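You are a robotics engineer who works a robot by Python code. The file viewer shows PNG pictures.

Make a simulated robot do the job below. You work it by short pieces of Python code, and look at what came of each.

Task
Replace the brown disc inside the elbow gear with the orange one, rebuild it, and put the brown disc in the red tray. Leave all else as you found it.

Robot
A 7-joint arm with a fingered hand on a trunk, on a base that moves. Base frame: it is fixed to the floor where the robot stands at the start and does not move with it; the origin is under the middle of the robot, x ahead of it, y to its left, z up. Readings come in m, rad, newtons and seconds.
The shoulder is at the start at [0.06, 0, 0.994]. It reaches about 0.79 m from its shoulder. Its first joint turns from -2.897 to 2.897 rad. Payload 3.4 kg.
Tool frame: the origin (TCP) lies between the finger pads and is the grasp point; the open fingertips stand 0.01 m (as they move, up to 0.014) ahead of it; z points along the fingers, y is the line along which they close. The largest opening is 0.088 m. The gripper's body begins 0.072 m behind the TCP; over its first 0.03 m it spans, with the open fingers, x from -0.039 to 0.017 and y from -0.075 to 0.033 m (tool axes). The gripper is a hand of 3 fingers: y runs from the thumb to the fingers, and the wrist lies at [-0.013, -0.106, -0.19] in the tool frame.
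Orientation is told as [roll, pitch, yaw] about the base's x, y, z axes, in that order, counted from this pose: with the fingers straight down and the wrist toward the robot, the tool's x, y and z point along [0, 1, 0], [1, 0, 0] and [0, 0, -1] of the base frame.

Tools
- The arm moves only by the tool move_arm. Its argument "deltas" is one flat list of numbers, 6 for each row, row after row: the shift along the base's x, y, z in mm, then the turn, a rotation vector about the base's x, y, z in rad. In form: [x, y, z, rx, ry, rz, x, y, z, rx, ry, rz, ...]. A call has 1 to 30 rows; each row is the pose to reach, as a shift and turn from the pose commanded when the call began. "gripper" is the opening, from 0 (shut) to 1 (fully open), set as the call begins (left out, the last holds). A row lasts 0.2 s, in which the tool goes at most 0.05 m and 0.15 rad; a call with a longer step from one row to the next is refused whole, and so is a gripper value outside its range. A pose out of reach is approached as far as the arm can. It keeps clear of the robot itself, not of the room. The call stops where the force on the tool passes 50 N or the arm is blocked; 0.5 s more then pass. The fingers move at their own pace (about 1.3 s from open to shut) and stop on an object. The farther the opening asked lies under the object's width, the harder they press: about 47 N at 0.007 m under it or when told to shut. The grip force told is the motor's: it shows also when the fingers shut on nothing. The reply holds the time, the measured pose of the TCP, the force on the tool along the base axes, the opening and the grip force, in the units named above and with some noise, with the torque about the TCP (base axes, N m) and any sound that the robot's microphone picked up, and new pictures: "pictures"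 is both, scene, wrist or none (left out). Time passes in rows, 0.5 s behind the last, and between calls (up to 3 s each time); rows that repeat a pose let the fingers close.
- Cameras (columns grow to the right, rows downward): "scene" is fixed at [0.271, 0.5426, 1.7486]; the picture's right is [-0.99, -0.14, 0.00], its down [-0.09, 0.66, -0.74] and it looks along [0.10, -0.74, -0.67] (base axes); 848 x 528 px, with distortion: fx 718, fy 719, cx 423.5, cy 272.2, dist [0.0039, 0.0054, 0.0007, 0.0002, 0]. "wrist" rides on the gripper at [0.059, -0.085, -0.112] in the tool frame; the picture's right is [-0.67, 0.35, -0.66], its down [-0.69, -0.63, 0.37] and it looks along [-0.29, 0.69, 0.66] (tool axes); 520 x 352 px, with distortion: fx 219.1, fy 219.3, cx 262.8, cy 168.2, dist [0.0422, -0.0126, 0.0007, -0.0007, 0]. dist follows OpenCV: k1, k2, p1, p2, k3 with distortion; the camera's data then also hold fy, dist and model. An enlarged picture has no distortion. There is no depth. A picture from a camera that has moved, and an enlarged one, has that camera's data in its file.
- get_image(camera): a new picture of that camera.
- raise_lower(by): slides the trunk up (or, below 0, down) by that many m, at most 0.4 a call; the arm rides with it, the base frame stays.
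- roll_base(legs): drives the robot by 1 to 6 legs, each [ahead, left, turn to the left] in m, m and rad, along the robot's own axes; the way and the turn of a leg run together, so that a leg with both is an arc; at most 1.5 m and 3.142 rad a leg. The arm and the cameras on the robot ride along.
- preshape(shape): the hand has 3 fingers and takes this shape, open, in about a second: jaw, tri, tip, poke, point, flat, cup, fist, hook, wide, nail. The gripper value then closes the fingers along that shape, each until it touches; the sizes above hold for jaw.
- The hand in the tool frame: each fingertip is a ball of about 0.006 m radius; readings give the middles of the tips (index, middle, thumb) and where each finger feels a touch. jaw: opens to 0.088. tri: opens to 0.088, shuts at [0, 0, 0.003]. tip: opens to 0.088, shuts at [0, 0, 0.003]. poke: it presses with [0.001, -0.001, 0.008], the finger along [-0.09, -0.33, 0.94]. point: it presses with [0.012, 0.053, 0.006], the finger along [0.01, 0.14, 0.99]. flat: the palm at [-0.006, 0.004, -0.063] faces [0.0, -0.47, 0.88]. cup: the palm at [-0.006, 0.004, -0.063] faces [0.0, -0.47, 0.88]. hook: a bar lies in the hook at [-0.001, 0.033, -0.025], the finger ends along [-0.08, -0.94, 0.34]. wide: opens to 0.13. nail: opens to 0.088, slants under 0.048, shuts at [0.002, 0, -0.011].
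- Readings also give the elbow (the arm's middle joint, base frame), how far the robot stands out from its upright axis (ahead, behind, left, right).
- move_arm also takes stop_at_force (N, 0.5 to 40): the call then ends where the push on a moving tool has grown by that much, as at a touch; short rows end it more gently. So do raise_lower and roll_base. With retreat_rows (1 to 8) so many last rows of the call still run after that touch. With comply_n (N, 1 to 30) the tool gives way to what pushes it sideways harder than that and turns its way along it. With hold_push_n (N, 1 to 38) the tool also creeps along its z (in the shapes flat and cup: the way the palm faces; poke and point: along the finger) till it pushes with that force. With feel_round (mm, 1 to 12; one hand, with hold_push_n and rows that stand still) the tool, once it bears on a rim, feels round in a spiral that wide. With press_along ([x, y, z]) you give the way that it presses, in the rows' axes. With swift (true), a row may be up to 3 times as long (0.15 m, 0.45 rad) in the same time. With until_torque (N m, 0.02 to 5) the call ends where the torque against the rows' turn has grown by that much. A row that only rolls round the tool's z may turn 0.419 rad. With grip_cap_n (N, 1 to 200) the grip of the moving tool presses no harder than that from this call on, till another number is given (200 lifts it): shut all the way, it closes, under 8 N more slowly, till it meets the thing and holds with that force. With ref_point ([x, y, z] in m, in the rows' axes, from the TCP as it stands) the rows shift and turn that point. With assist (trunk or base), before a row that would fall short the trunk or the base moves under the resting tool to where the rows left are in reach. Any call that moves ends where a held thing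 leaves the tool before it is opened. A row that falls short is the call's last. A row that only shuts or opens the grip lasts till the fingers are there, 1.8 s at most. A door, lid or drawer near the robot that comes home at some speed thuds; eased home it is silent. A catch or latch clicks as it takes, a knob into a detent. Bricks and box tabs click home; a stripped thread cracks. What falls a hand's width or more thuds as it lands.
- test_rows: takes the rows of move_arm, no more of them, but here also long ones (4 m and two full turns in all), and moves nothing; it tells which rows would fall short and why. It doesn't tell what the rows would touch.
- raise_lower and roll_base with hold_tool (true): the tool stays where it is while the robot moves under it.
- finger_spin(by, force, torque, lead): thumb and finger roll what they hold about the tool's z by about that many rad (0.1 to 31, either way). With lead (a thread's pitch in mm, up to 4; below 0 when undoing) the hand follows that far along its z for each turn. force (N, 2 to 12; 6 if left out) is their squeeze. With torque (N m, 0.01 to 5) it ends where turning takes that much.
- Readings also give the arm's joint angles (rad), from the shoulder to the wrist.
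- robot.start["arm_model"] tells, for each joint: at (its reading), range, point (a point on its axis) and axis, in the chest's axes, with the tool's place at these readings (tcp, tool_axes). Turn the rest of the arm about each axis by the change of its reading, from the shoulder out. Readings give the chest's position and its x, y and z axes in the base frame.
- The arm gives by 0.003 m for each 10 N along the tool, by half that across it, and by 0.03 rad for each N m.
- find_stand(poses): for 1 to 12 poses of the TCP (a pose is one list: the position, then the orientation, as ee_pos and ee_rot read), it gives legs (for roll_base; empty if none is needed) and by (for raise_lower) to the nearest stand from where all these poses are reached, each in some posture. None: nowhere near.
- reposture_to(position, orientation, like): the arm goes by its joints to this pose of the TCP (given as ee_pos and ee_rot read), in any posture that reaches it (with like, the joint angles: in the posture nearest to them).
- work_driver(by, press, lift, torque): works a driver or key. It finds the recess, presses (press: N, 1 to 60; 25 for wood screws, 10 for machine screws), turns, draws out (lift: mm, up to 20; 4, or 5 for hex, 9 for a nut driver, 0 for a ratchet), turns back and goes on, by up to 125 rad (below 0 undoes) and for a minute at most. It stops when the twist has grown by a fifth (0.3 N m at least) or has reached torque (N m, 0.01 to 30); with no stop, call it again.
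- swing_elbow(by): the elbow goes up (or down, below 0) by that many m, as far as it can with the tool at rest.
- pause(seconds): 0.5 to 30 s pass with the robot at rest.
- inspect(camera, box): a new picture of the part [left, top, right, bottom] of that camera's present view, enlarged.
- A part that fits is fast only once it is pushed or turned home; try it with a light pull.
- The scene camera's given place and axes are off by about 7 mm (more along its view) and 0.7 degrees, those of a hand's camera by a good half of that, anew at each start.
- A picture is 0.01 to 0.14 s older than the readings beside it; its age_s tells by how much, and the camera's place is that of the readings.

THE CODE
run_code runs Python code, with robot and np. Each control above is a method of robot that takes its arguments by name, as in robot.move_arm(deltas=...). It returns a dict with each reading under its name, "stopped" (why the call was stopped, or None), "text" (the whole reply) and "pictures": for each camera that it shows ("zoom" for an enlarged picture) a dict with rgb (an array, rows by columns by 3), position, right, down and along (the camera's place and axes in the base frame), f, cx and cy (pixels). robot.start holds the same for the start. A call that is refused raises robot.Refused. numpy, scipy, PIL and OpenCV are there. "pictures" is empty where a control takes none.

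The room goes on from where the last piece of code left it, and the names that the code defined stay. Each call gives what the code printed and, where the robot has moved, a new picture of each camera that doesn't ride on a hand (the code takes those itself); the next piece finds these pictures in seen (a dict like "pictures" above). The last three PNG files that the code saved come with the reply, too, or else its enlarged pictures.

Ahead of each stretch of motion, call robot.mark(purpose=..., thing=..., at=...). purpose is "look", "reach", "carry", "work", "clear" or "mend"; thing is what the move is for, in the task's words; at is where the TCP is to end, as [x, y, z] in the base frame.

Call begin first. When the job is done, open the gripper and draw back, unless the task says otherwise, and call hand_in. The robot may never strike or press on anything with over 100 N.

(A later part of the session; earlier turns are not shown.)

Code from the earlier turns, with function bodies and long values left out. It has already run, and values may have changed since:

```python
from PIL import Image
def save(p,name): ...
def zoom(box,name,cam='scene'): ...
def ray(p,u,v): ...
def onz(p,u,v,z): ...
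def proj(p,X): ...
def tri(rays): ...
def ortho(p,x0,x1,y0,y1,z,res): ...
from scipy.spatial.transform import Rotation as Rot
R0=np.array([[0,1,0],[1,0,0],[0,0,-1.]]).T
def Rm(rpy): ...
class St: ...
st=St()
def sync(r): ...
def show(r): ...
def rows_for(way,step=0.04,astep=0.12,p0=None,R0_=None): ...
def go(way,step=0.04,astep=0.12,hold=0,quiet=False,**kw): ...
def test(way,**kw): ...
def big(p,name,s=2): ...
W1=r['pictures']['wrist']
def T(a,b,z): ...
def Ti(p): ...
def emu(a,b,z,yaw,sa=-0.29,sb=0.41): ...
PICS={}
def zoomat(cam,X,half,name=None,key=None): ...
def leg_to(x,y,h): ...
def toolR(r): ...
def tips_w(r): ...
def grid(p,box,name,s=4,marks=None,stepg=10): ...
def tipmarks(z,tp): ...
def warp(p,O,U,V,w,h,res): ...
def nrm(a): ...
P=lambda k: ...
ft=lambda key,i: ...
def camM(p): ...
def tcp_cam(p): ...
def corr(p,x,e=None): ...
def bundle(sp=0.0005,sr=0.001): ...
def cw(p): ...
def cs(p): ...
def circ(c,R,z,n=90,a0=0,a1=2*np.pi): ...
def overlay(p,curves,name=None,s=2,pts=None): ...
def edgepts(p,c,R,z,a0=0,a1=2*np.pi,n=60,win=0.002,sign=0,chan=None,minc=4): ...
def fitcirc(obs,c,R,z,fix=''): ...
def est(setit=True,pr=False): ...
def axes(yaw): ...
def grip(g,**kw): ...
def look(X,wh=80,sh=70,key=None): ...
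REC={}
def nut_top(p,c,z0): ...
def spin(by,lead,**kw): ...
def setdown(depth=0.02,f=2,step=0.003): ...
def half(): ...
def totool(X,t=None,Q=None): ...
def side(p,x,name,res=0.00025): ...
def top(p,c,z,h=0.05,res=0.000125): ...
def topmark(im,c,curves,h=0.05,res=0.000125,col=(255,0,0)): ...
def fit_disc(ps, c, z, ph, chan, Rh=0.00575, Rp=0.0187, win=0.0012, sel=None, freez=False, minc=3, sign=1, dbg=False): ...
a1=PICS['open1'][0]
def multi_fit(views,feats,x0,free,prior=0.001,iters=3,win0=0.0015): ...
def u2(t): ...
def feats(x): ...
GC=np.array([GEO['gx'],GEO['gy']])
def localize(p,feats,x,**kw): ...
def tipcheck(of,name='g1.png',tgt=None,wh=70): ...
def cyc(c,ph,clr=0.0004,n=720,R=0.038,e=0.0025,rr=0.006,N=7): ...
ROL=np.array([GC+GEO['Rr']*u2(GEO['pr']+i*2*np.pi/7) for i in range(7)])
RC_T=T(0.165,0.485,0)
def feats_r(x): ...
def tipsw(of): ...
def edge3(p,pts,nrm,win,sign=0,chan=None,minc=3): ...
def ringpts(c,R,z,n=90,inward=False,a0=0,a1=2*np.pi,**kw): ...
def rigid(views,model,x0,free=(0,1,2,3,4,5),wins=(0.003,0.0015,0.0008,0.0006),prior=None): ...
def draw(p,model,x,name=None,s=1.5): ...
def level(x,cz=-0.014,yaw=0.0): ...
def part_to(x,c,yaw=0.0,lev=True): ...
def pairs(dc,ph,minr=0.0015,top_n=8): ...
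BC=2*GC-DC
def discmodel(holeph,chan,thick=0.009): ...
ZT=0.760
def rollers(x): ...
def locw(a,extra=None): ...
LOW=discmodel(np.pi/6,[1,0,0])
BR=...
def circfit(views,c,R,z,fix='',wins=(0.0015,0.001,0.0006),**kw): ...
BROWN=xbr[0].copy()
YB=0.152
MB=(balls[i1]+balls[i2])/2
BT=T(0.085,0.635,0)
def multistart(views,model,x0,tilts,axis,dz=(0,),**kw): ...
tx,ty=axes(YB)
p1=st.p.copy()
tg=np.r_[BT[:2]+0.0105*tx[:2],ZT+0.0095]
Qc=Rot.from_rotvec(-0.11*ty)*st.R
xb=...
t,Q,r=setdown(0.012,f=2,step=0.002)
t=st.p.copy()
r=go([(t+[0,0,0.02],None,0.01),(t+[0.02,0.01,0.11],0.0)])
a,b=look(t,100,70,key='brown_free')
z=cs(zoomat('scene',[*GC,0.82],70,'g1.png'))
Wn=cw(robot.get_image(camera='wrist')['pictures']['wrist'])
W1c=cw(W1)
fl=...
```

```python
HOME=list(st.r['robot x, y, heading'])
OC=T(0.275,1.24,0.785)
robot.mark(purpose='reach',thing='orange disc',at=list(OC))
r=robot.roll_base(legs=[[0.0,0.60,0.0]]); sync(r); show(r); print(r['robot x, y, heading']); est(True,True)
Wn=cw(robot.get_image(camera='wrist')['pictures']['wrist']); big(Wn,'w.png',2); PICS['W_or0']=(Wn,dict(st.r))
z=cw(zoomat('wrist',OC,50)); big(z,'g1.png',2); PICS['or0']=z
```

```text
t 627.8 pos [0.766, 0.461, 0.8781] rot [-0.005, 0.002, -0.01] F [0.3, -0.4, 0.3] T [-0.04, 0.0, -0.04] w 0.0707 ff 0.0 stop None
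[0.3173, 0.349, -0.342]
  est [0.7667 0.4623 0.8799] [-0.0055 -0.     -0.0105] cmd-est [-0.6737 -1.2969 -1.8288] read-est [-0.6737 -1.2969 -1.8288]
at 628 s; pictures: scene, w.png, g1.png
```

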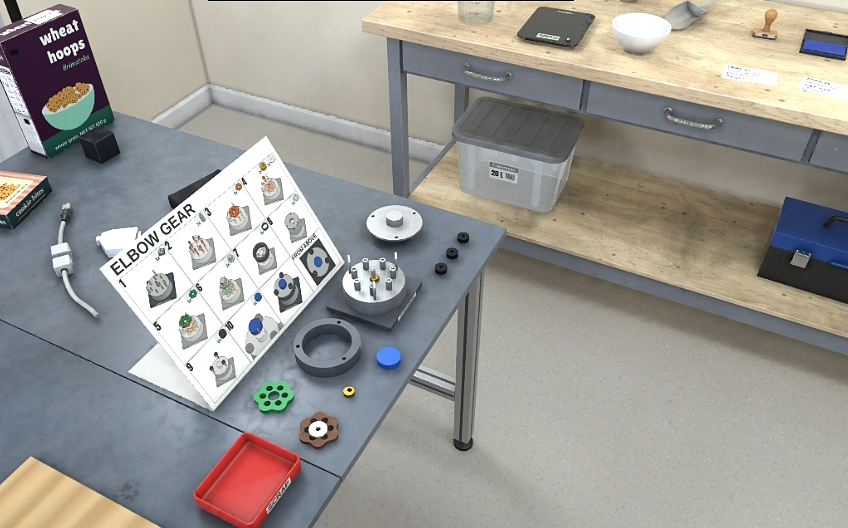

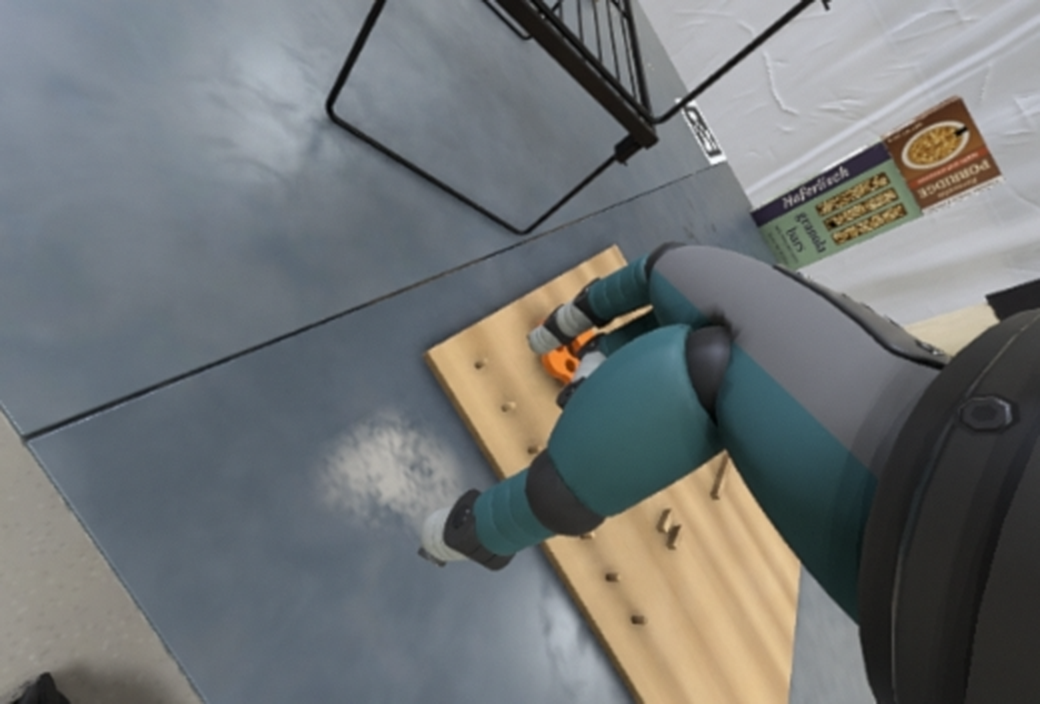

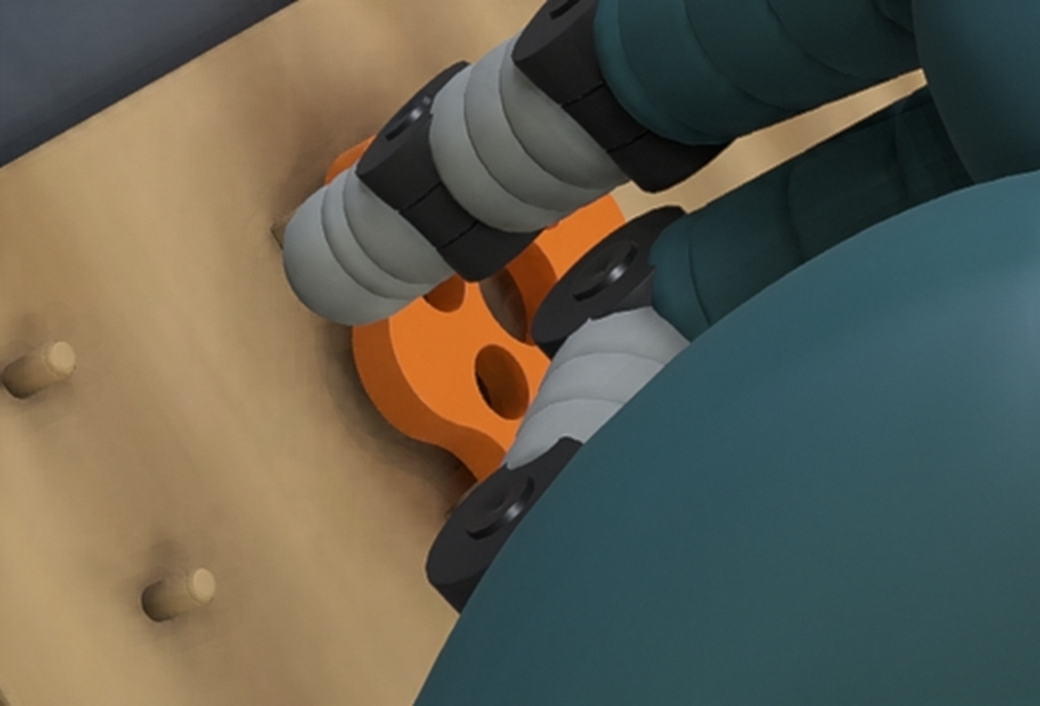

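```python
for k,X_ in dict(R_gear=[*GC,0.82],R_ring=[*RC_T[:2],0.775],R_hub=[0.513,-0.654,0.785],R_nuts=[0.379,-0.593,0.77],R_cap=[0.49,-0.255,0.765],R_discs=[0.595,-0.155,0.765]).items():
    PICS[k]=cs(zoomat('scene',X_,70))
r=go([(OC+[-0.01,0,0.075],0.0)]); t,Q=est(False,True)
z=cw(zoomat('wrist',OC,62)); big(z,'g1.png',2); PICS['or1']=z
Wn=cw(robot.get_image(camera='wrist')['pictures']['wrist']); big(Wn,'w.png',2); save(PICS['R_gear'],'g2.png')
```

```text
t 630.3 pos [0.9092, 0.3845, 0.8597] rot [-0.005, -0.002, 0.0] F [-0.2, 0.3, -0.3] T [0.01, -0.02, -0.02] w 0.0707 ff 0.1 stop None
   > joints allow a turn about the tool's z of: [1.047, -1.047]
  est [0.9085 0.3842 0.8594] [-0.0028 -0.0006 -0.0008] cmd-est [0.9782 0.0879 0.5825] read-est [0.6796 0.2818 0.2825]
at 630 s; pictures: scene, g1.png, w.png, g2.png
```

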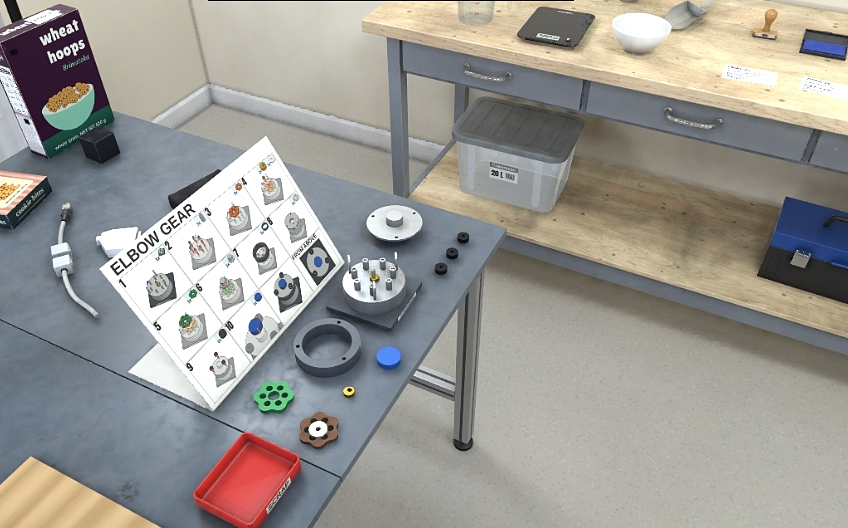

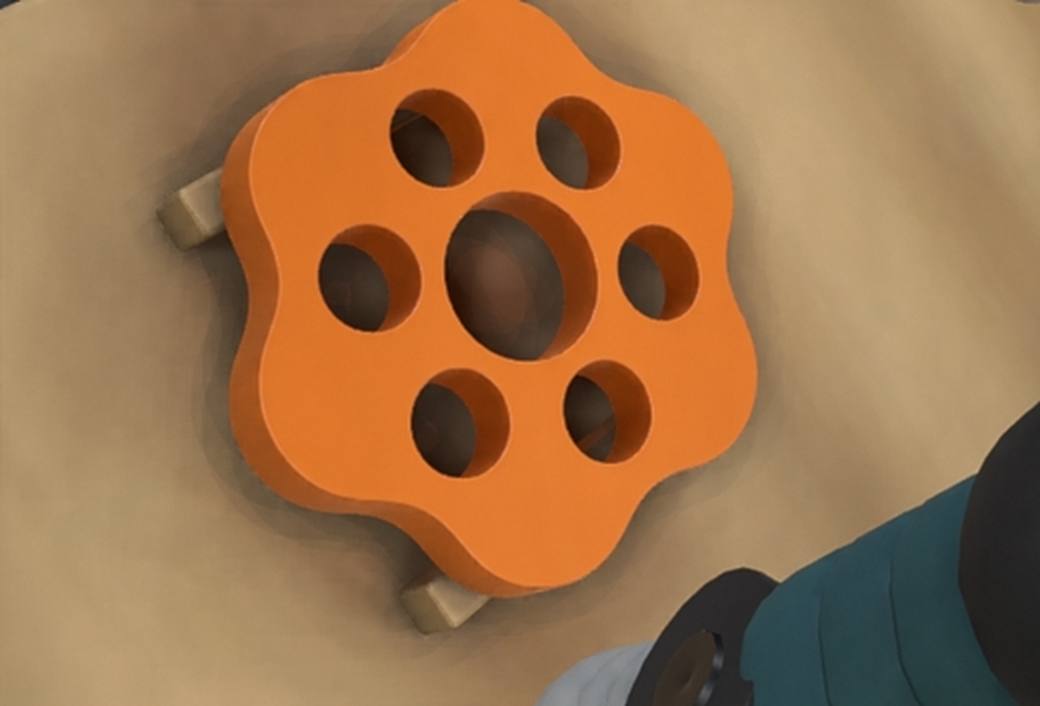

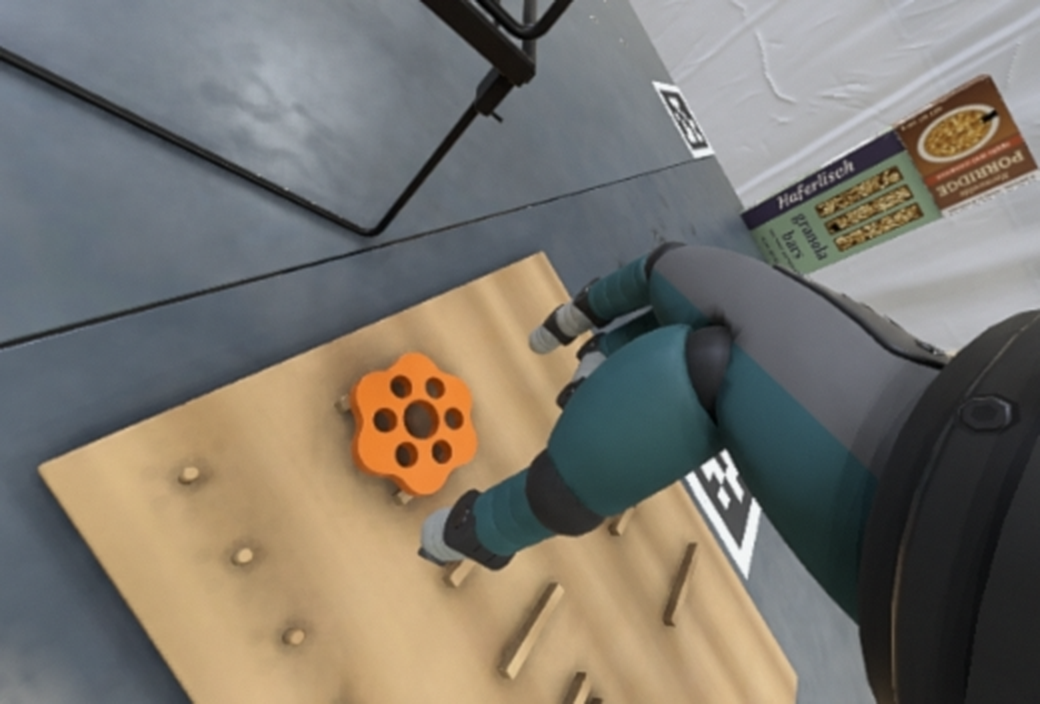

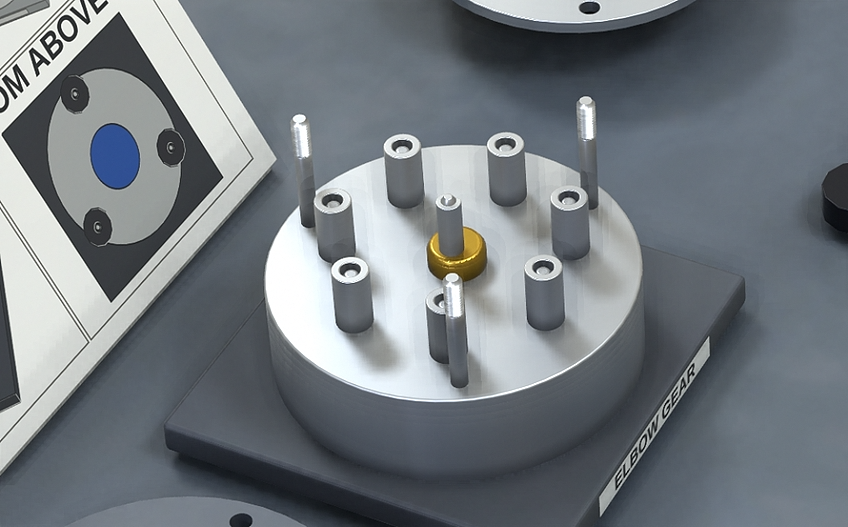

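```python
z=PICS['or1']; hp=np.array([(437,138),(578,142),(658,273),(607,411),(460,422),(369,278)])/2-0.25
for zz in (0.775,0.78,0.785,0.79):
    Hh=np.array([onz(z,*q,zz) for q in hp]); c=Hh.mean(0); print(zz,c,np.linalg.norm(Hh-c,axis=1).mean(),np.arctan2(*(Hh-c)[:,:2].T[::-1]))
OR=[(LOW[0][0],LOW[0][1],dict(chan=[0.7,0.5,-0.7],minc=2))]+[(m_[0],m_[1],dict(chan=[0.5,0.5,0],sign=1,minc=2)) for m_ in LOW[1:]]+[ringpts([0,0],0.0098,0,50,chan=[0.5,0.5,0],sign=1,minc=2)]
Hh=np.array([onz(z,*q,0.785) for q in hp]); c=Hh.mean(0); ph0=np.arctan2(*(Hh[1]-c)[:2][::-1])+np.pi/6
xo,res,n=rigid([z],OR,[*c,0,0,ph0],wins=(0.0015,0.001,0.0007,0.0005)); print(xo,res,n)
xo,res,n=rigid([z],OR,[*xo[:3],0,0,xo[5]],free=(0,1,2,5),wins=(0.0007,0.0005)); print(xo,res,n,Ti(xo[:3]))
print('bore',circfit([z],xo[:2],0.0098,xo[2],fix='z',sign=1,wins=(0.0008,0.0005)))
draw(z,OR,xo,'g1.png',2)
for n_,(u,v) in dict(rail1=(172,205),rail2=(418,600)).items(): print(n_,onz(z,u/2,v/2,xo[2]-0.008)-xo[:3])
rg=PICS['R_gear']; xl=circfit([rg],BC,0.0088,0.819,fix='z',sign=-1,chan=[0.5,0.5,-1],minc=3); print('lower cam',xl,xl[0][:2]-GC)
```

```text
0.775 [0.9337 0.3841 0.775 ] 0.01950925484183311 [ 1.2366  0.1899 -0.8627 -1.9042 -2.9538  2.2846]
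0.78 [0.9309 0.3856 0.78  ] 0.01901615154639942 [ 1.2366  0.1899 -0.8627 -1.9042 -2.9538  2.2846]
0.785 [0.9281 0.387  0.785 ] 0.018523048250965696 [ 1.2366  0.1899 -0.8627 -1.9042 -2.9538  2.2846]
0.79 [0.9252 0.3885 0.79  ] 0.018029944955532024 [ 1.2366  0.1899 -0.8627 -1.9042 -2.9538  2.2846]
[0.9278 0.3872 0.7856 0.0028 0.0029 0.7143] 0.08345618603390614 359
[0.9279 0.3871 0.7854 0.     0.     0.7138] 0.08050499602370309 359 [0.2821 1.2453 0.7854]
bore (array([0.9279, 0.3871, 0.0098, 0.7854]), 0.024636077202025777, 60)
rail1 [-0.0161  0.0339 -0.008 ]
rail2 [-0.0326 -0.013  -0.008 ]
lower cam (array([ 0.5134, -0.4498,  0.0086,  0.819 ]), 0.07612058903088639, 44) [-0.001  -0.0022]
at 630 s; pictures: g1.png
```

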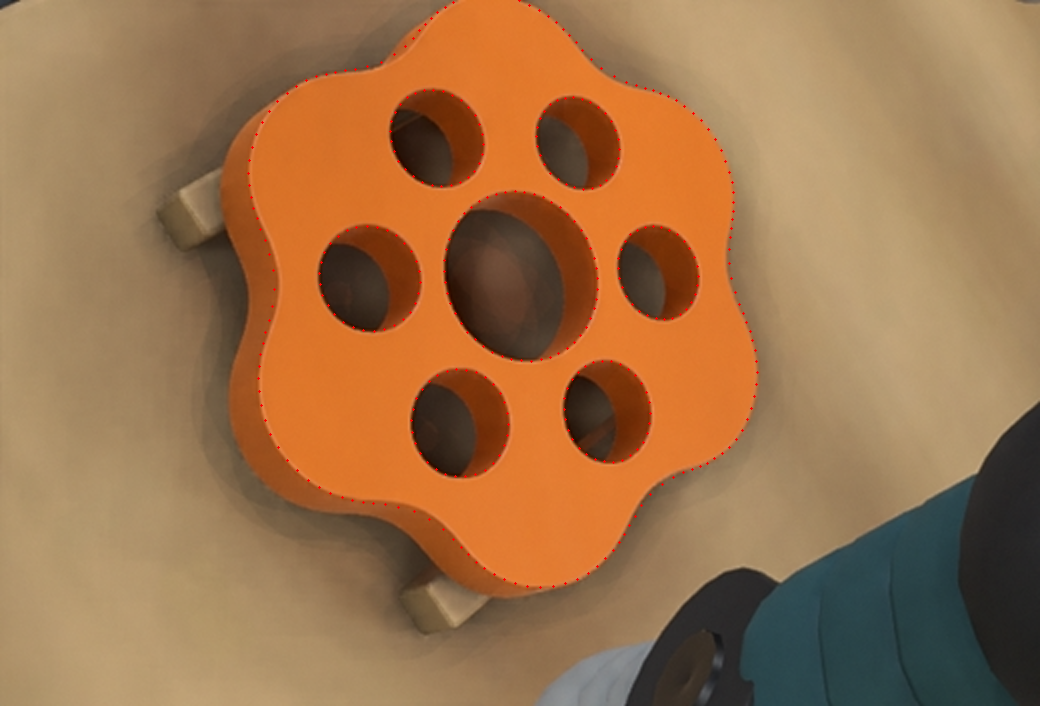

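```python
YO=YB+xo[5]-0.709; tx,ty=axes(YO)
MO=xo[:2]+0.0100*tx[:2]-0.0003*ty[:2]
po=np.r_[MO,xo[2]+0.0005]+0.0005*ty
robot.mark(purpose='reach',thing='orange disc',at=list(po))
r=go([(po+[0,0,0.035],YO),(po+[0,0,0.016],YO,0.01)]); t,Q=est(False,True)
z=cw(zoomat('wrist',xo[:3],80)); 
xo2,res,n=rigid([z],OR,xo,free=(0,1,2,5),wins=(0.002,0.001,0.0006)); print(xo2,res,n); draw(z,OR,xo2,'g1.png',2)
tp=tipsw(np.zeros(3)); mid=(tp[0]+tp[2])/2; d=mid-xo2[:3]; print(d@tx,d@ty,d[2],(tp[0]-xo2[:3])@tx,(tp[2]-xo2[:3])@tx,r['fingertips'])
```

```text
t 631.6 pos [0.9269, 0.3974, 0.8004] rot [0.002, 0.002, 0.157] F [0.1, -0.2, 0.5] T [0.01, 0.0, 0.01] w 0.0707 ff 0.1 stop None
   > joints allow a turn about the tool's z of: [1.222, -1.047]
  est [0.9265 0.3989 0.8009] [0.0024 0.0005 0.1568] cmd-est [ 0.091  -1.8565  0.9503] read-est [ 0.425  -1.4564 -0.5169]
[0.9286 0.3887 0.7862 0.     0.     0.7133] 0.061404270814233164 263
0.010905215443369854 -0.0007525407473238757 0.011834437730633196 0.011506039036567236 0.010304391850172541 [[0.0011, 0.0422, 0.0033], [-0.0073, -0.0026, -0.0402], [-0.0001, -0.0426, 0.0025]]
at 632 s; pictures: scene, g1.png
```

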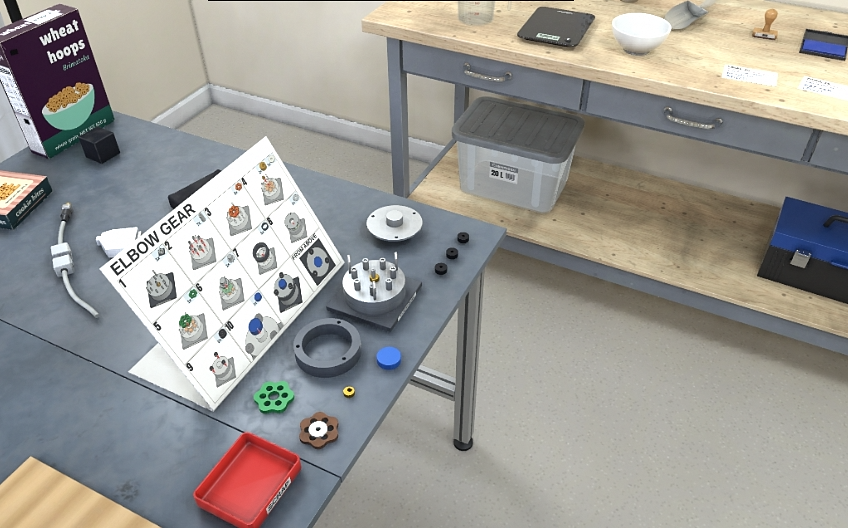

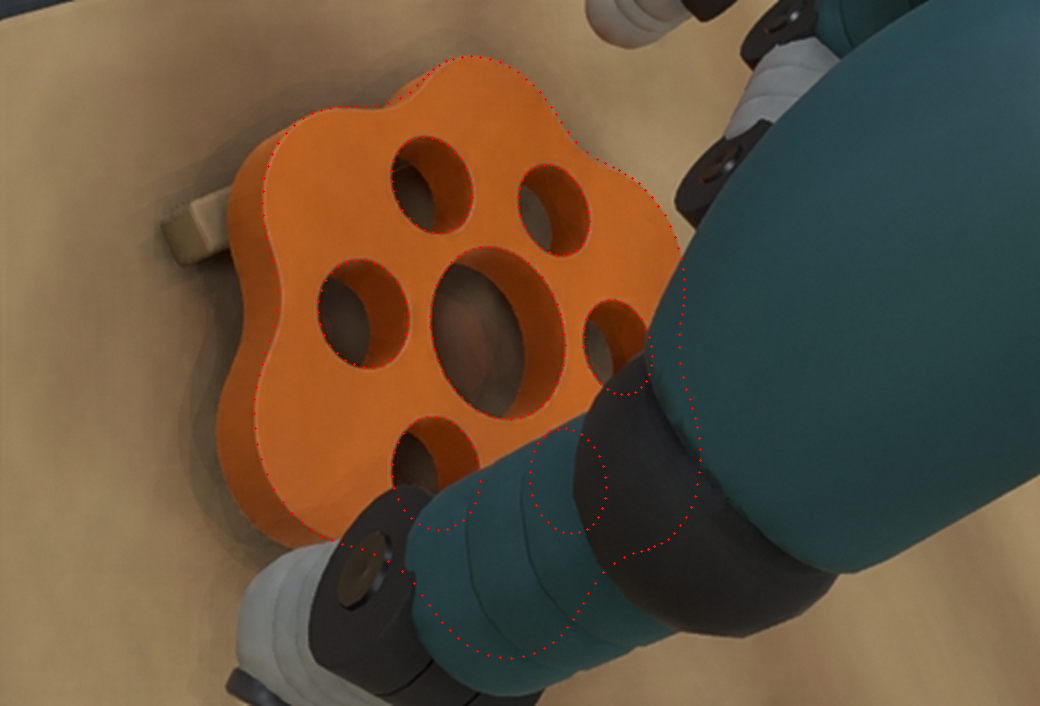

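```python
p0=st.p.copy(); dl=-0.0007*tx+0.0005*ty
r=go([(p0+dl+[0,0,-0.008],None,0.004),(p0+dl+[0,0,-0.0138],None,0.002)],stop_at_force=2.5); est(bool(r['stopped']),True)
def inhand(x):
    t,Q=est(False); Rt=Q.as_matrix()@R0; Rp=(Rot.from_rotvec([x[3],x[4],0])*Rot.from_rotvec([0,0,x[5]]))
    return Rt.T@(x[:3]-t), (Q.inv()*Rp)
z=cw(zoomat('wrist',xo[:3],80)); xo3,res,n=rigid([z],OR,xo2,free=(0,1,2,5),wins=(0.002,0.001,0.0006)); print(xo3,res,n,inhand(xo3)[0])
r=grip(0.0,grip_cap_n=7)
z=cw(zoomat('wrist',xo[:3],80)); xo4,res,n=rigid([z],OR,xo3,wins=(0.002,0.001,0.0006)); print(xo4,res,n,inhand(xo4)[0]); draw(z,OR,xo4,'g1.png',2)
```

```text
t 633.2 pos [0.9259, 0.3959, 0.7877] rot [0.002, 0.002, 0.157] F [0.8, 1.1, 0.3] T [-0.05, -0.02, 0.0] w 0.0707 ff 0.0 stop None
   > joints allow a turn about the tool's z of: [1.396, -1.047]
  est [0.926  0.396  0.7897] [0.0019 0.0011 0.1578] cmd-est [ 1.2079  0.3975 -1.6253] read-est [-0.0613 -0.089  -1.9925]
[0.9281 0.3869 0.7878 0.     0.     0.7147] 0.05602337775483142 232 [-0.0093  0.0007  0.0018]
t 634.6 pos [0.9259, 0.3959, 0.7877] rot [0.002, 0.002, 0.157] F [0.3, 0.3, 0.7] T [0.0, -0.02, 0.03] w 0.0572 ff 6.7 stop None
   > mean force: [0.17, -0.07, -0.01]
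   > touch: [[0.0012, 0.0306, 0.0024], -, [0.0018, -0.0323, 0.0028]]
   > joints allow a turn about the tool's z of: [1.396, -1.047]
   tips [[0.0, 0.0332, 0.0027], [-0.0064, -0.0031, -0.0457], [-0.0008, -0.0365, 0.0017]]
[0.9266 0.3876 0.7884 0.0022 0.0044 0.7272] 0.061277084327945874 237 [-0.0084 -0.0006  0.0013]
at 635 s; pictures: scene, g1.png
```

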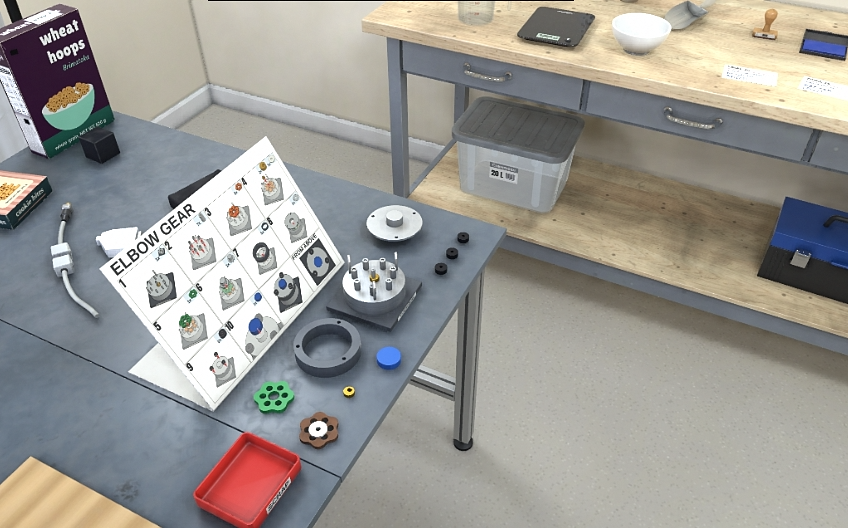

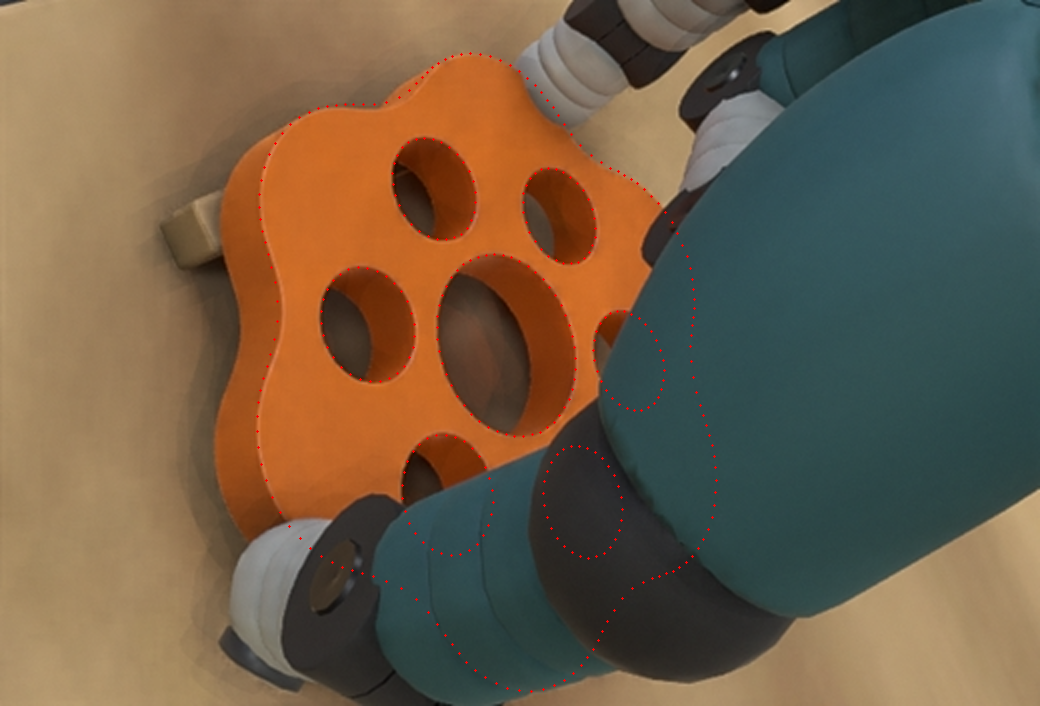

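```python
robot.mark(purpose='mend',thing='orange disc',at=list(po))
grip(0.78)
p0=st.p.copy()
r=go([(p0+0.0005*tx+[0,0,-0.0022],None,0.001)],stop_at_force=2.5); est(bool(r['stopped']),True)
z=cw(zoomat('wrist',xo[:3],80)); xo3,res,n=rigid([z],OR,xo4,free=(0,1,2,5),wins=(0.002,0.001,0.0006)); print(xo3,res,n,inhand(xo3)[0],r['fingertips'])
```

```text
t 635.9 pos [0.9259, 0.3959, 0.7876] rot [0.002, 0.002, 0.157] F [0.7, 0.7, 0.1] T [-0.03, 0.0, -0.03] w 0.0678 ff 0.1 stop None
   > mean force: [-0.09, 0.03, -0.09]
   > joints allow a turn about the tool's z of: [1.396, -1.047]
   tips [[0.0007, 0.0404, 0.0032], [-0.0071, -0.0032, -0.0409], [0.0001, -0.0404, 0.0019]]
t 636.9 pos [0.928, 0.395, 0.7851] rot [0.002, 0.002, 0.157] F [0.1, -0.6, -0.2] T [0.04, 0.04, 0.01] w 0.0678 ff 0.0 stop None
   > joints allow a turn about the tool's z of: [1.396, -1.047]
  est [0.9275 0.3969 0.7856] [0.0032 0.0013 0.1583] cmd-est [-0.4476  0.0124  0.2646] read-est [ 0.4613 -1.868  -0.5026]
[0.9269 0.3879 0.7869 0.0022 0.0044 0.7253] 0.06823234198284622 233 [-0.0087 -0.0021 -0.0014] [[0.0007, 0.0404, 0.0032], [-0.0066, -0.0032, -0.04], [0.0001, -0.0404, 0.0019]]
at 637 s; pictures: scene, 661_zoom.png
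```

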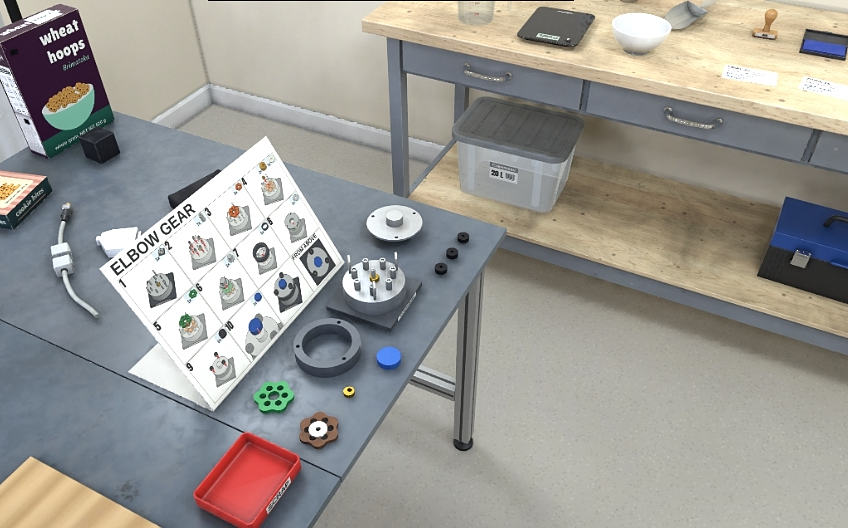

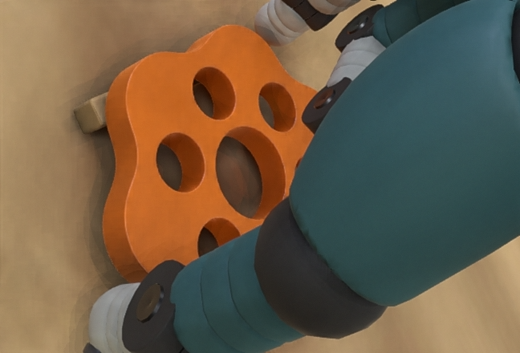

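```python
r=grip(0.0,grip_cap_n=7)
robot.mark(purpose='carry',thing='orange disc',at=[*MB,0.821])
p0=st.p.copy(); tg=T(0.15,1.01-0.075,0.895)
r=go([(p0+[0,0,0.012],None,0.006),(p0+[-0.005,-0.005,0.05],None,0.02),(np.r_[p0[:2]*0.6+tg[:2]*0.4,0.885],None,0.035),(tg,None,0.035)]); t,Q=est(False,True)
def heldfit(model,rel,half=80,**kw):
    t,Q=est(False); Rt=Q.as_matrix()@R0; Rp=Q*rel[1]; zax=Rp.apply([0,0,1.]); rv=np.cross([0,0,1.],zax); rv*=np.arcsin(np.linalg.norm(rv))/max(np.linalg.norm(rv),1e-9)
    yaw=(Rot.from_rotvec(rv).inv()*Rp).as_rotvec()[2]; x=np.r_[t+Rt@rel[0],rv[:2],yaw]
    z=cw(zoomat('wrist',x[:3],half)); o=rigid([z],model,x,wins=kw.pop('wins',(0.0025,0.0015,0.0008,0.0006)),**kw); return o,z
rel=inhand(xo3); rel=(np.array([-0.0085,-0.001,-0.0014]),rel[1])
(xo5,res,n),z=heldfit(OR,rel); rel=inhand(xo5); print(xo5,res,n,rel[0]); draw(z,OR,xo5,'g1.png',2)
```

```text
t 638.3 pos [0.928, 0.395, 0.7853] rot [0.002, 0.002, 0.157] F [0.1, -0.3, 0.4] T [-0.05, 0.0, 0.0] w 0.0576 ff 7.4 stop None
   > mean force: [0.19, 0.07, 0.08]
   > touch: [[0.0009, 0.0313, 0.004], -, [0.0009, -0.031, 0.0031]]
   > joints allow a turn about the tool's z of: [1.396, -1.047]
   tips [[-0.0001, 0.0337, 0.0033], [-0.0069, -0.0029, -0.0441], [-0.0005, -0.0346, 0.0028]]
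t 642.4 pos [0.7025, 0.1327, 0.893] rot [0.002, 0.002, 0.157] F [0.4, -0.3, -0.9] T [0.02, 0.01, -0.02] w 0.0574 ff 6.8 stop None
   > touch: [[0.0008, 0.0316, 0.0026], -, [0.0013, -0.0307, 0.0017]]
   > joints allow a turn about the tool's z of: [1.745, -1.222]
  est [0.7027 0.1343 0.8927] [ 0.0014 -0.0006  0.1572] cmd-est [0.9369 0.8784 2.3334] read-est [-0.2273 -1.5983  0.3334]
[0.7035 0.1262 0.8933 0.049  0.0089 0.7062] 0.07720916906761316 188 [-0.0081 -0.0005 -0.0007]
at 642 s; pictures: scene, g1.png
```

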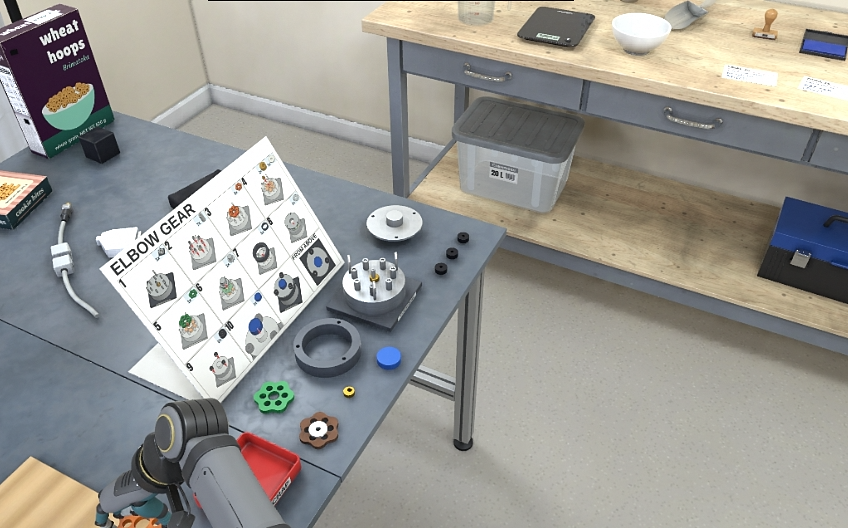

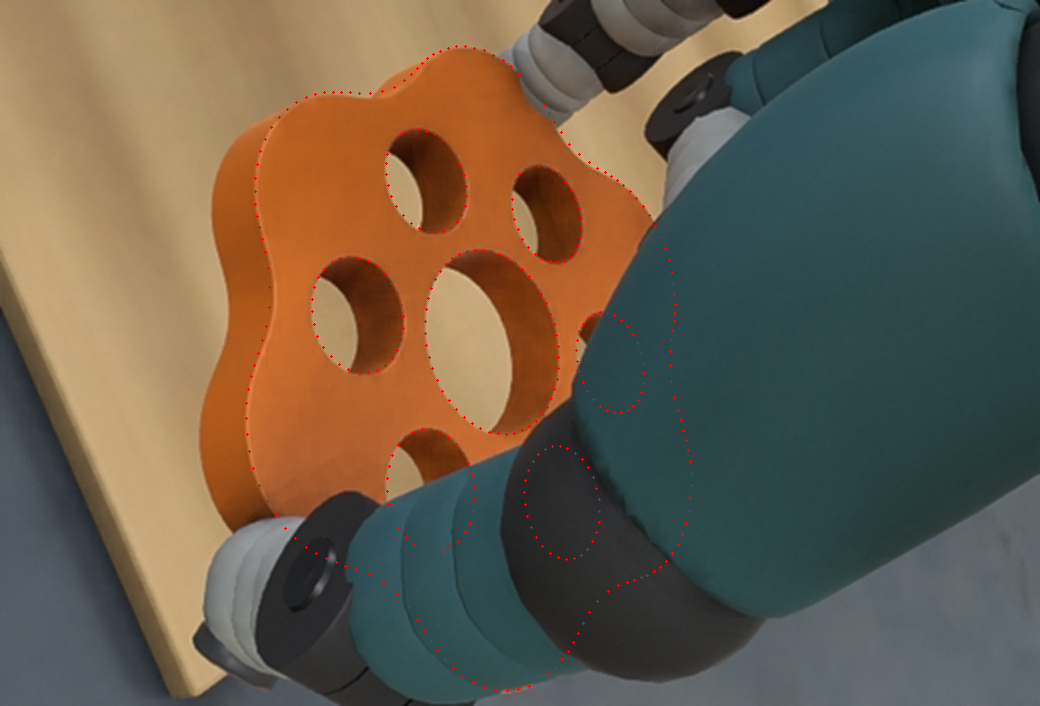

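```python
r=robot.roll_base(legs=[leg_to(*HOME)]); sync(r); show(r); print(r['robot x, y, heading'],HOME); est(True,True)
(xo6,res,n),z=heldfit(OR,rel); rel=inhand(xo6); print(xo6,res,n,rel[0])
a,b=look([*GC,0.85],110,70,key='or_back')
xb=rigid([b],OR,xo6,wins=(0.004,0.003,0.0015,0.0007)); print(xb)
```

```text
t 645.8 pos [0.5047, -0.4373, 0.8939] rot [0.003, 0.002, 0.163] F [0.6, 0.0, 0.0] T [0.0, 0.0, -0.02] w 0.0574 ff 7.0 stop None
   > touch: [[0.0013, 0.0309, 0.0024], -, [0.0005, -0.0309, 0.0018]]
[0.1183, -0.223, -0.335] [0.1191, -0.2244, -0.329]
  est [ 0.5037 -0.4386  0.8928] [0.0017 0.0012 0.1617] cmd-est [0.9739 1.2806 1.1019] read-est [0.9739 1.2806 1.1019]
[ 0.5048 -0.4468  0.8932  0.0393  0.0098  0.7079] 0.07972201426532932 221 [-0.0083 -0.0002 -0.0004]
(array([ 0.5052, -0.4434,  0.8944,  0.05  ,  0.0061,  0.7138]), 0.0790061126113295, 346)
at 646 s; pictures: scene, look.png
```

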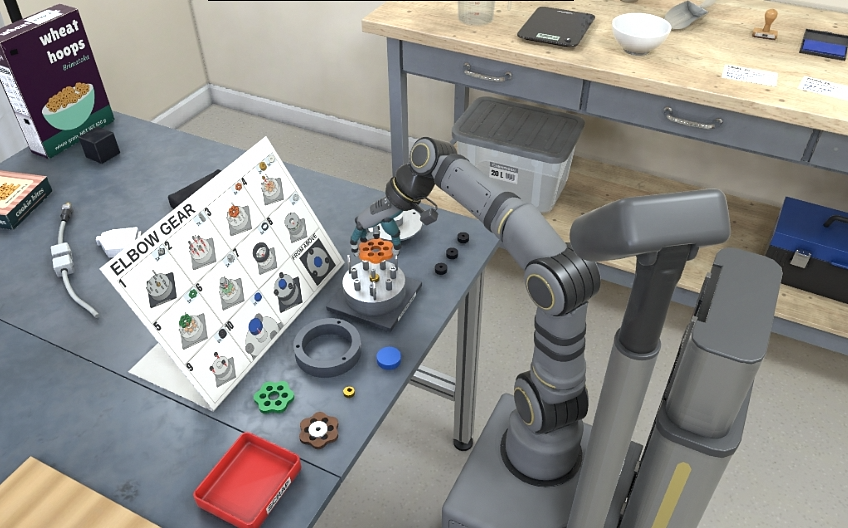

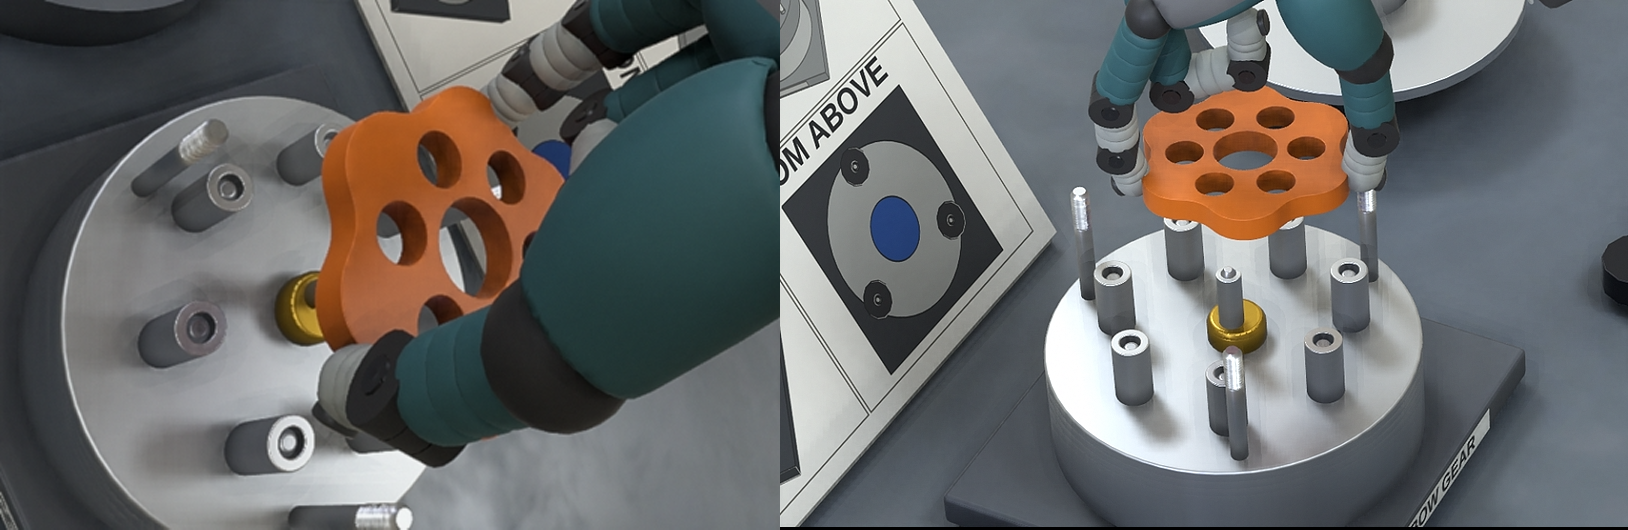

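```python
rg=PICS['R_gear']
xbs=circfit([rg],GC,0.0598,0.811,fix='c',sign=-1,n=120,minc=3); print('base edge',xbs)
xri=[circfit([rg],r_,0.0031,0.8327,fix='z',sign=1,n=24,minc=5,wins=(0.0008,0.0005))[0] for r_ in ROL]; print('roller bores',np.array(xri)[:,2],(np.array(xri)[:,:2]-ROL)*1000)
xro=[circfit([rg],r_,0.00586,0.8327,fix='zR',sign=-1,n=24,minc=5,wins=(0.0008,0.0005))[0] for r_ in ROL]; print('roller outs',(np.array(xro)[:,:2]-ROL)*1000)
GEARM=[ringpts(r_-GC,0.00586,0,30,sign=-1,minc=5) for r_ in ROL]+[ringpts(r_-GC,float(np.median(np.array(xri)[:,2])),0,20,sign=1,minc=5) for r_ in ROL]+[ringpts([0,0],xbs[0][2],xbs[0][3]-0.8327,140,sign=-1,minc=3)]
G0=np.array([*GC,0.8327,0,0,0])
print('scene check',rigid([rg],GEARM,G0,wins=(0.0008,0.0005),prior=[0.002]*3+[0.003]*3))
def relocate(a,model=None,x0=None,wins=(0.003,0.002,0.001,0.0006)):
    model=GEARM if model is None else model; x0=G0 if x0 is None else x0
    x,res,n=rigid([a],model,x0,wins=wins,prior=[0.003]*3+[0.001]*3)
    Rf=lambda x:(Rot.from_rotvec([x[3],x[4],0])*Rot.from_rotvec([0,0,x[5]]))
    Rc=(Rf(x0)*Rf(x).inv()).as_matrix(); q=dict(a)
    q['position']=x0[:3]+Rc@(a['position']-x[:3])
    for k in ('right','down','along'): q[k]=Rc@a[k]
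    return q,(x0-x),res,n
aq,dx,res,n=relocate(a); print(dx*1000,res,n)
xj,res,n=rigid([aq,b],OR,xb[0],wins=(0.003,0.0015,0.0007)); print(xj,res,n)
A=draw(aq,GEARM,G0,None,1.7); Image.fromarray(A).save('g1.png')
```

```text
base edge (array([ 0.5144, -0.4476,  0.0597,  0.8104]), 0.07787512550531256, 102)
roller bores [0.0028 0.0034 0.0034 0.0034 0.0034 0.0034 0.0034] [[ 0.4827 -0.0374]
 [-0.2857  0.2222]
 [-0.2459  0.1787]
 [-0.0343  0.0431]
 [-0.0908  0.2961]
 [ 0.0856  0.0388]
 [ 0.0712  0.2118]]
roller outs [[-0.4828  0.3753]
 [-0.3546  0.2041]
 [-0.3534  0.1727]
 [-0.04   -0.0268]
 [-0.0464  0.153 ]
 [ 0.2342  0.2536]
 [ 0.117   0.119 ]]
scene check (array([ 0.5143, -0.4474,  0.8328, -0.0014, -0.0017,  0.0009]), 0.08891779544517586, 421)
[ 1.0759  1.6896 -0.1449  0.9542  7.5015 -0.5904] 0.08835419372394468 234
[ 0.5056 -0.4449  0.8931  0.0493  0.0051  0.712 ] 0.1256145715343715 543
at 646 s; pictures: g1.png
```

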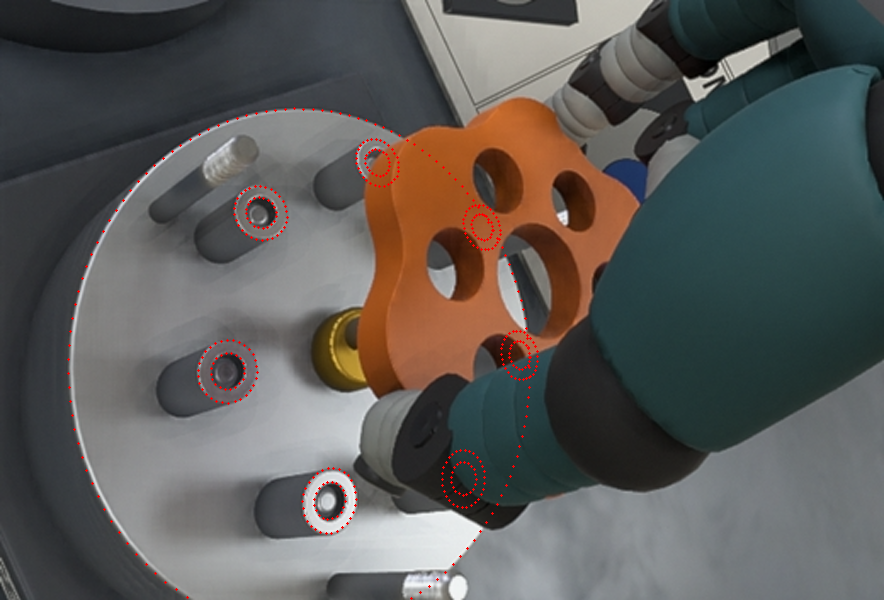

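```python
GEARM=GEARM[:14]
def relocate(a,model=None,x0=None,wins=(0.003,0.002,0.001,0.0006)):
    model=GEARM if model is None else model; x0=G0 if x0 is None else x0
    x,res,n=rigid([a],model,x0,free=(0,1,2),wins=wins,prior=[0.002]*3+[1]*3)
    q=dict(a); q['position']=a['position']+(x0-x)[:3]
    return q,(x0-x)[:3],res,n
def clear(c,ph):
    pf=cyc(c,ph,n=1440)[0]; return np.min(np.linalg.norm(pf[:,None]-ROL[None],axis=2),0)-0.006
LC=GC+np.array([-0.0008,-0.0024]); UC=GC+np.array([0.0008,0.0024])
for nm,c_,p_ in (('low',LC,0.72),('up',UC,0.195)):
    for ph in p_+np.arange(-0.04,0.061,0.02): print(nm,round(ph,3),(clear(c_,ph)*1000).round(2))
aq,dx,res,n=relocate(a); print(dx*1000,res,n)
xj,res,n=rigid([aq,b],OR,xb[0],wins=(0.003,0.0015,0.0007)); print(xj,res,n)
```

```text
low 0.68 [ 0.17 -0.44 -0.73 -0.23  1.3   1.37  0.84]
low 0.7 [ 0.2  -0.23 -0.44  0.02  1.1   1.09  0.7 ]
low 0.72 [ 0.26 -0.02 -0.14  0.21  0.85  0.82  0.57]
low 0.74 [0.34 0.22 0.16 0.32 0.58 0.57 0.47]
low 0.76 [0.43 0.47 0.45 0.33 0.28 0.32 0.38]
low 0.78 [ 0.54  0.72  0.73  0.24 -0.02  0.09  0.3 ]
up 0.155 [ 0.52  1.5   1.16  0.51 -0.17 -0.66 -0.65]
up 0.175 [ 0.63  1.21  0.93  0.46 -0.04 -0.4  -0.36]
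up 0.195 [ 0.62  0.91  0.73  0.42  0.1  -0.13 -0.08]
up 0.215 [0.5  0.61 0.54 0.4  0.26 0.16 0.18]
up 0.235 [0.3  0.32 0.36 0.4  0.44 0.45 0.4 ]
up 0.255 [0.06 0.03 0.2  0.42 0.63 0.74 0.54]
[ 1.7118  1.395  -1.1974] 0.0809303677755252 151
[ 0.5057 -0.4451  0.8929  0.049   0.0097  0.7112] 0.07621488427717038 561
at 646 s; pictures: none, as the robot has not moved
```

```python
def campts(e): return [circ(GC+e,0.0095,0.8105,60),circ(GC+e,0.0095,0.818,60),circ(GC+e,0.0085,0.819,60),circ(GC,0.004,0.819,24),circ(GC,0.004,0.8392,24)]
def crop_overlay(p,curves,X,hw,s):
    u,v=proj(p,X)[0]; x0,y0=max(int(u-hw),0),max(int(v-hw),0); q=dict(p); q['rgb']=p['rgb'][y0:y0+2*hw,x0:x0+2*hw]; q['cx']=p['cx']-x0; q['cy']=p['cy']-y0
    im=overlay(q,curves,None,s); out=np.zeros((int(2*hw*s),int(2*hw*s),3),np.uint8); out[:im.shape[0],:im.shape[1]]=im[:out.shape[0],:out.shape[1]]; return out
e_=np.array([-0.001,-0.0023])
def silfit(p,c):
    o=p['position']; az=np.arctan2(*(o[:2]-c)[::-1])
    return edgepts(p,c,0.0095,0.8105,az-1.5,az+1.5,40,win=0.001,sign=-1,chan=[0.5,0.5,-1],minc=2),edgepts(p,c,0.0092,0.8185,az+np.pi-1.5,az+np.pi+1.5,40,win=0.001,sign=-1,chan=[0.5,0.5,-1],minc=2)
for p in (rg,b):
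    e1,e2=silfit(p,GC+e_); print(fitcirc([(p,e1)],GC+e_,0.0095,0.8105,fix='z')[0]-[*GC,0,0],fitcirc([(p,e2)],GC+e_,0.0092,0.8185,fix='z')[0]-[*GC,0,0])
Image.fromarray(np.hstack([crop_overlay(rg,campts(e_),[*GC,0.825],55,7),crop_overlay(aq,campts(e_),[*GC,0.818],55,7)])).save('g1.png')
im1=top(PICS['ring_up2'][0],GC,0.8392,0.012,0.00004); im2=top(locw(PICS['cam_pre'][0])[0],GC,0.8392,0.012,0.00004); im3=top(a1,GC,0.8392,0.012,0.00004)
Image.fromarray(np.hstack([im1,im2,im3])).save('g2.png')
```

```text
[-0.001  -0.0021  0.0087  0.8105] [-0.0008 -0.003   0.0085  0.8185]
[-0.002  -0.0037  0.0104  0.8105] [-0.0007 -0.003   0.0085  0.8185]
at 646 s; pictures: g1.png, g2.png
```

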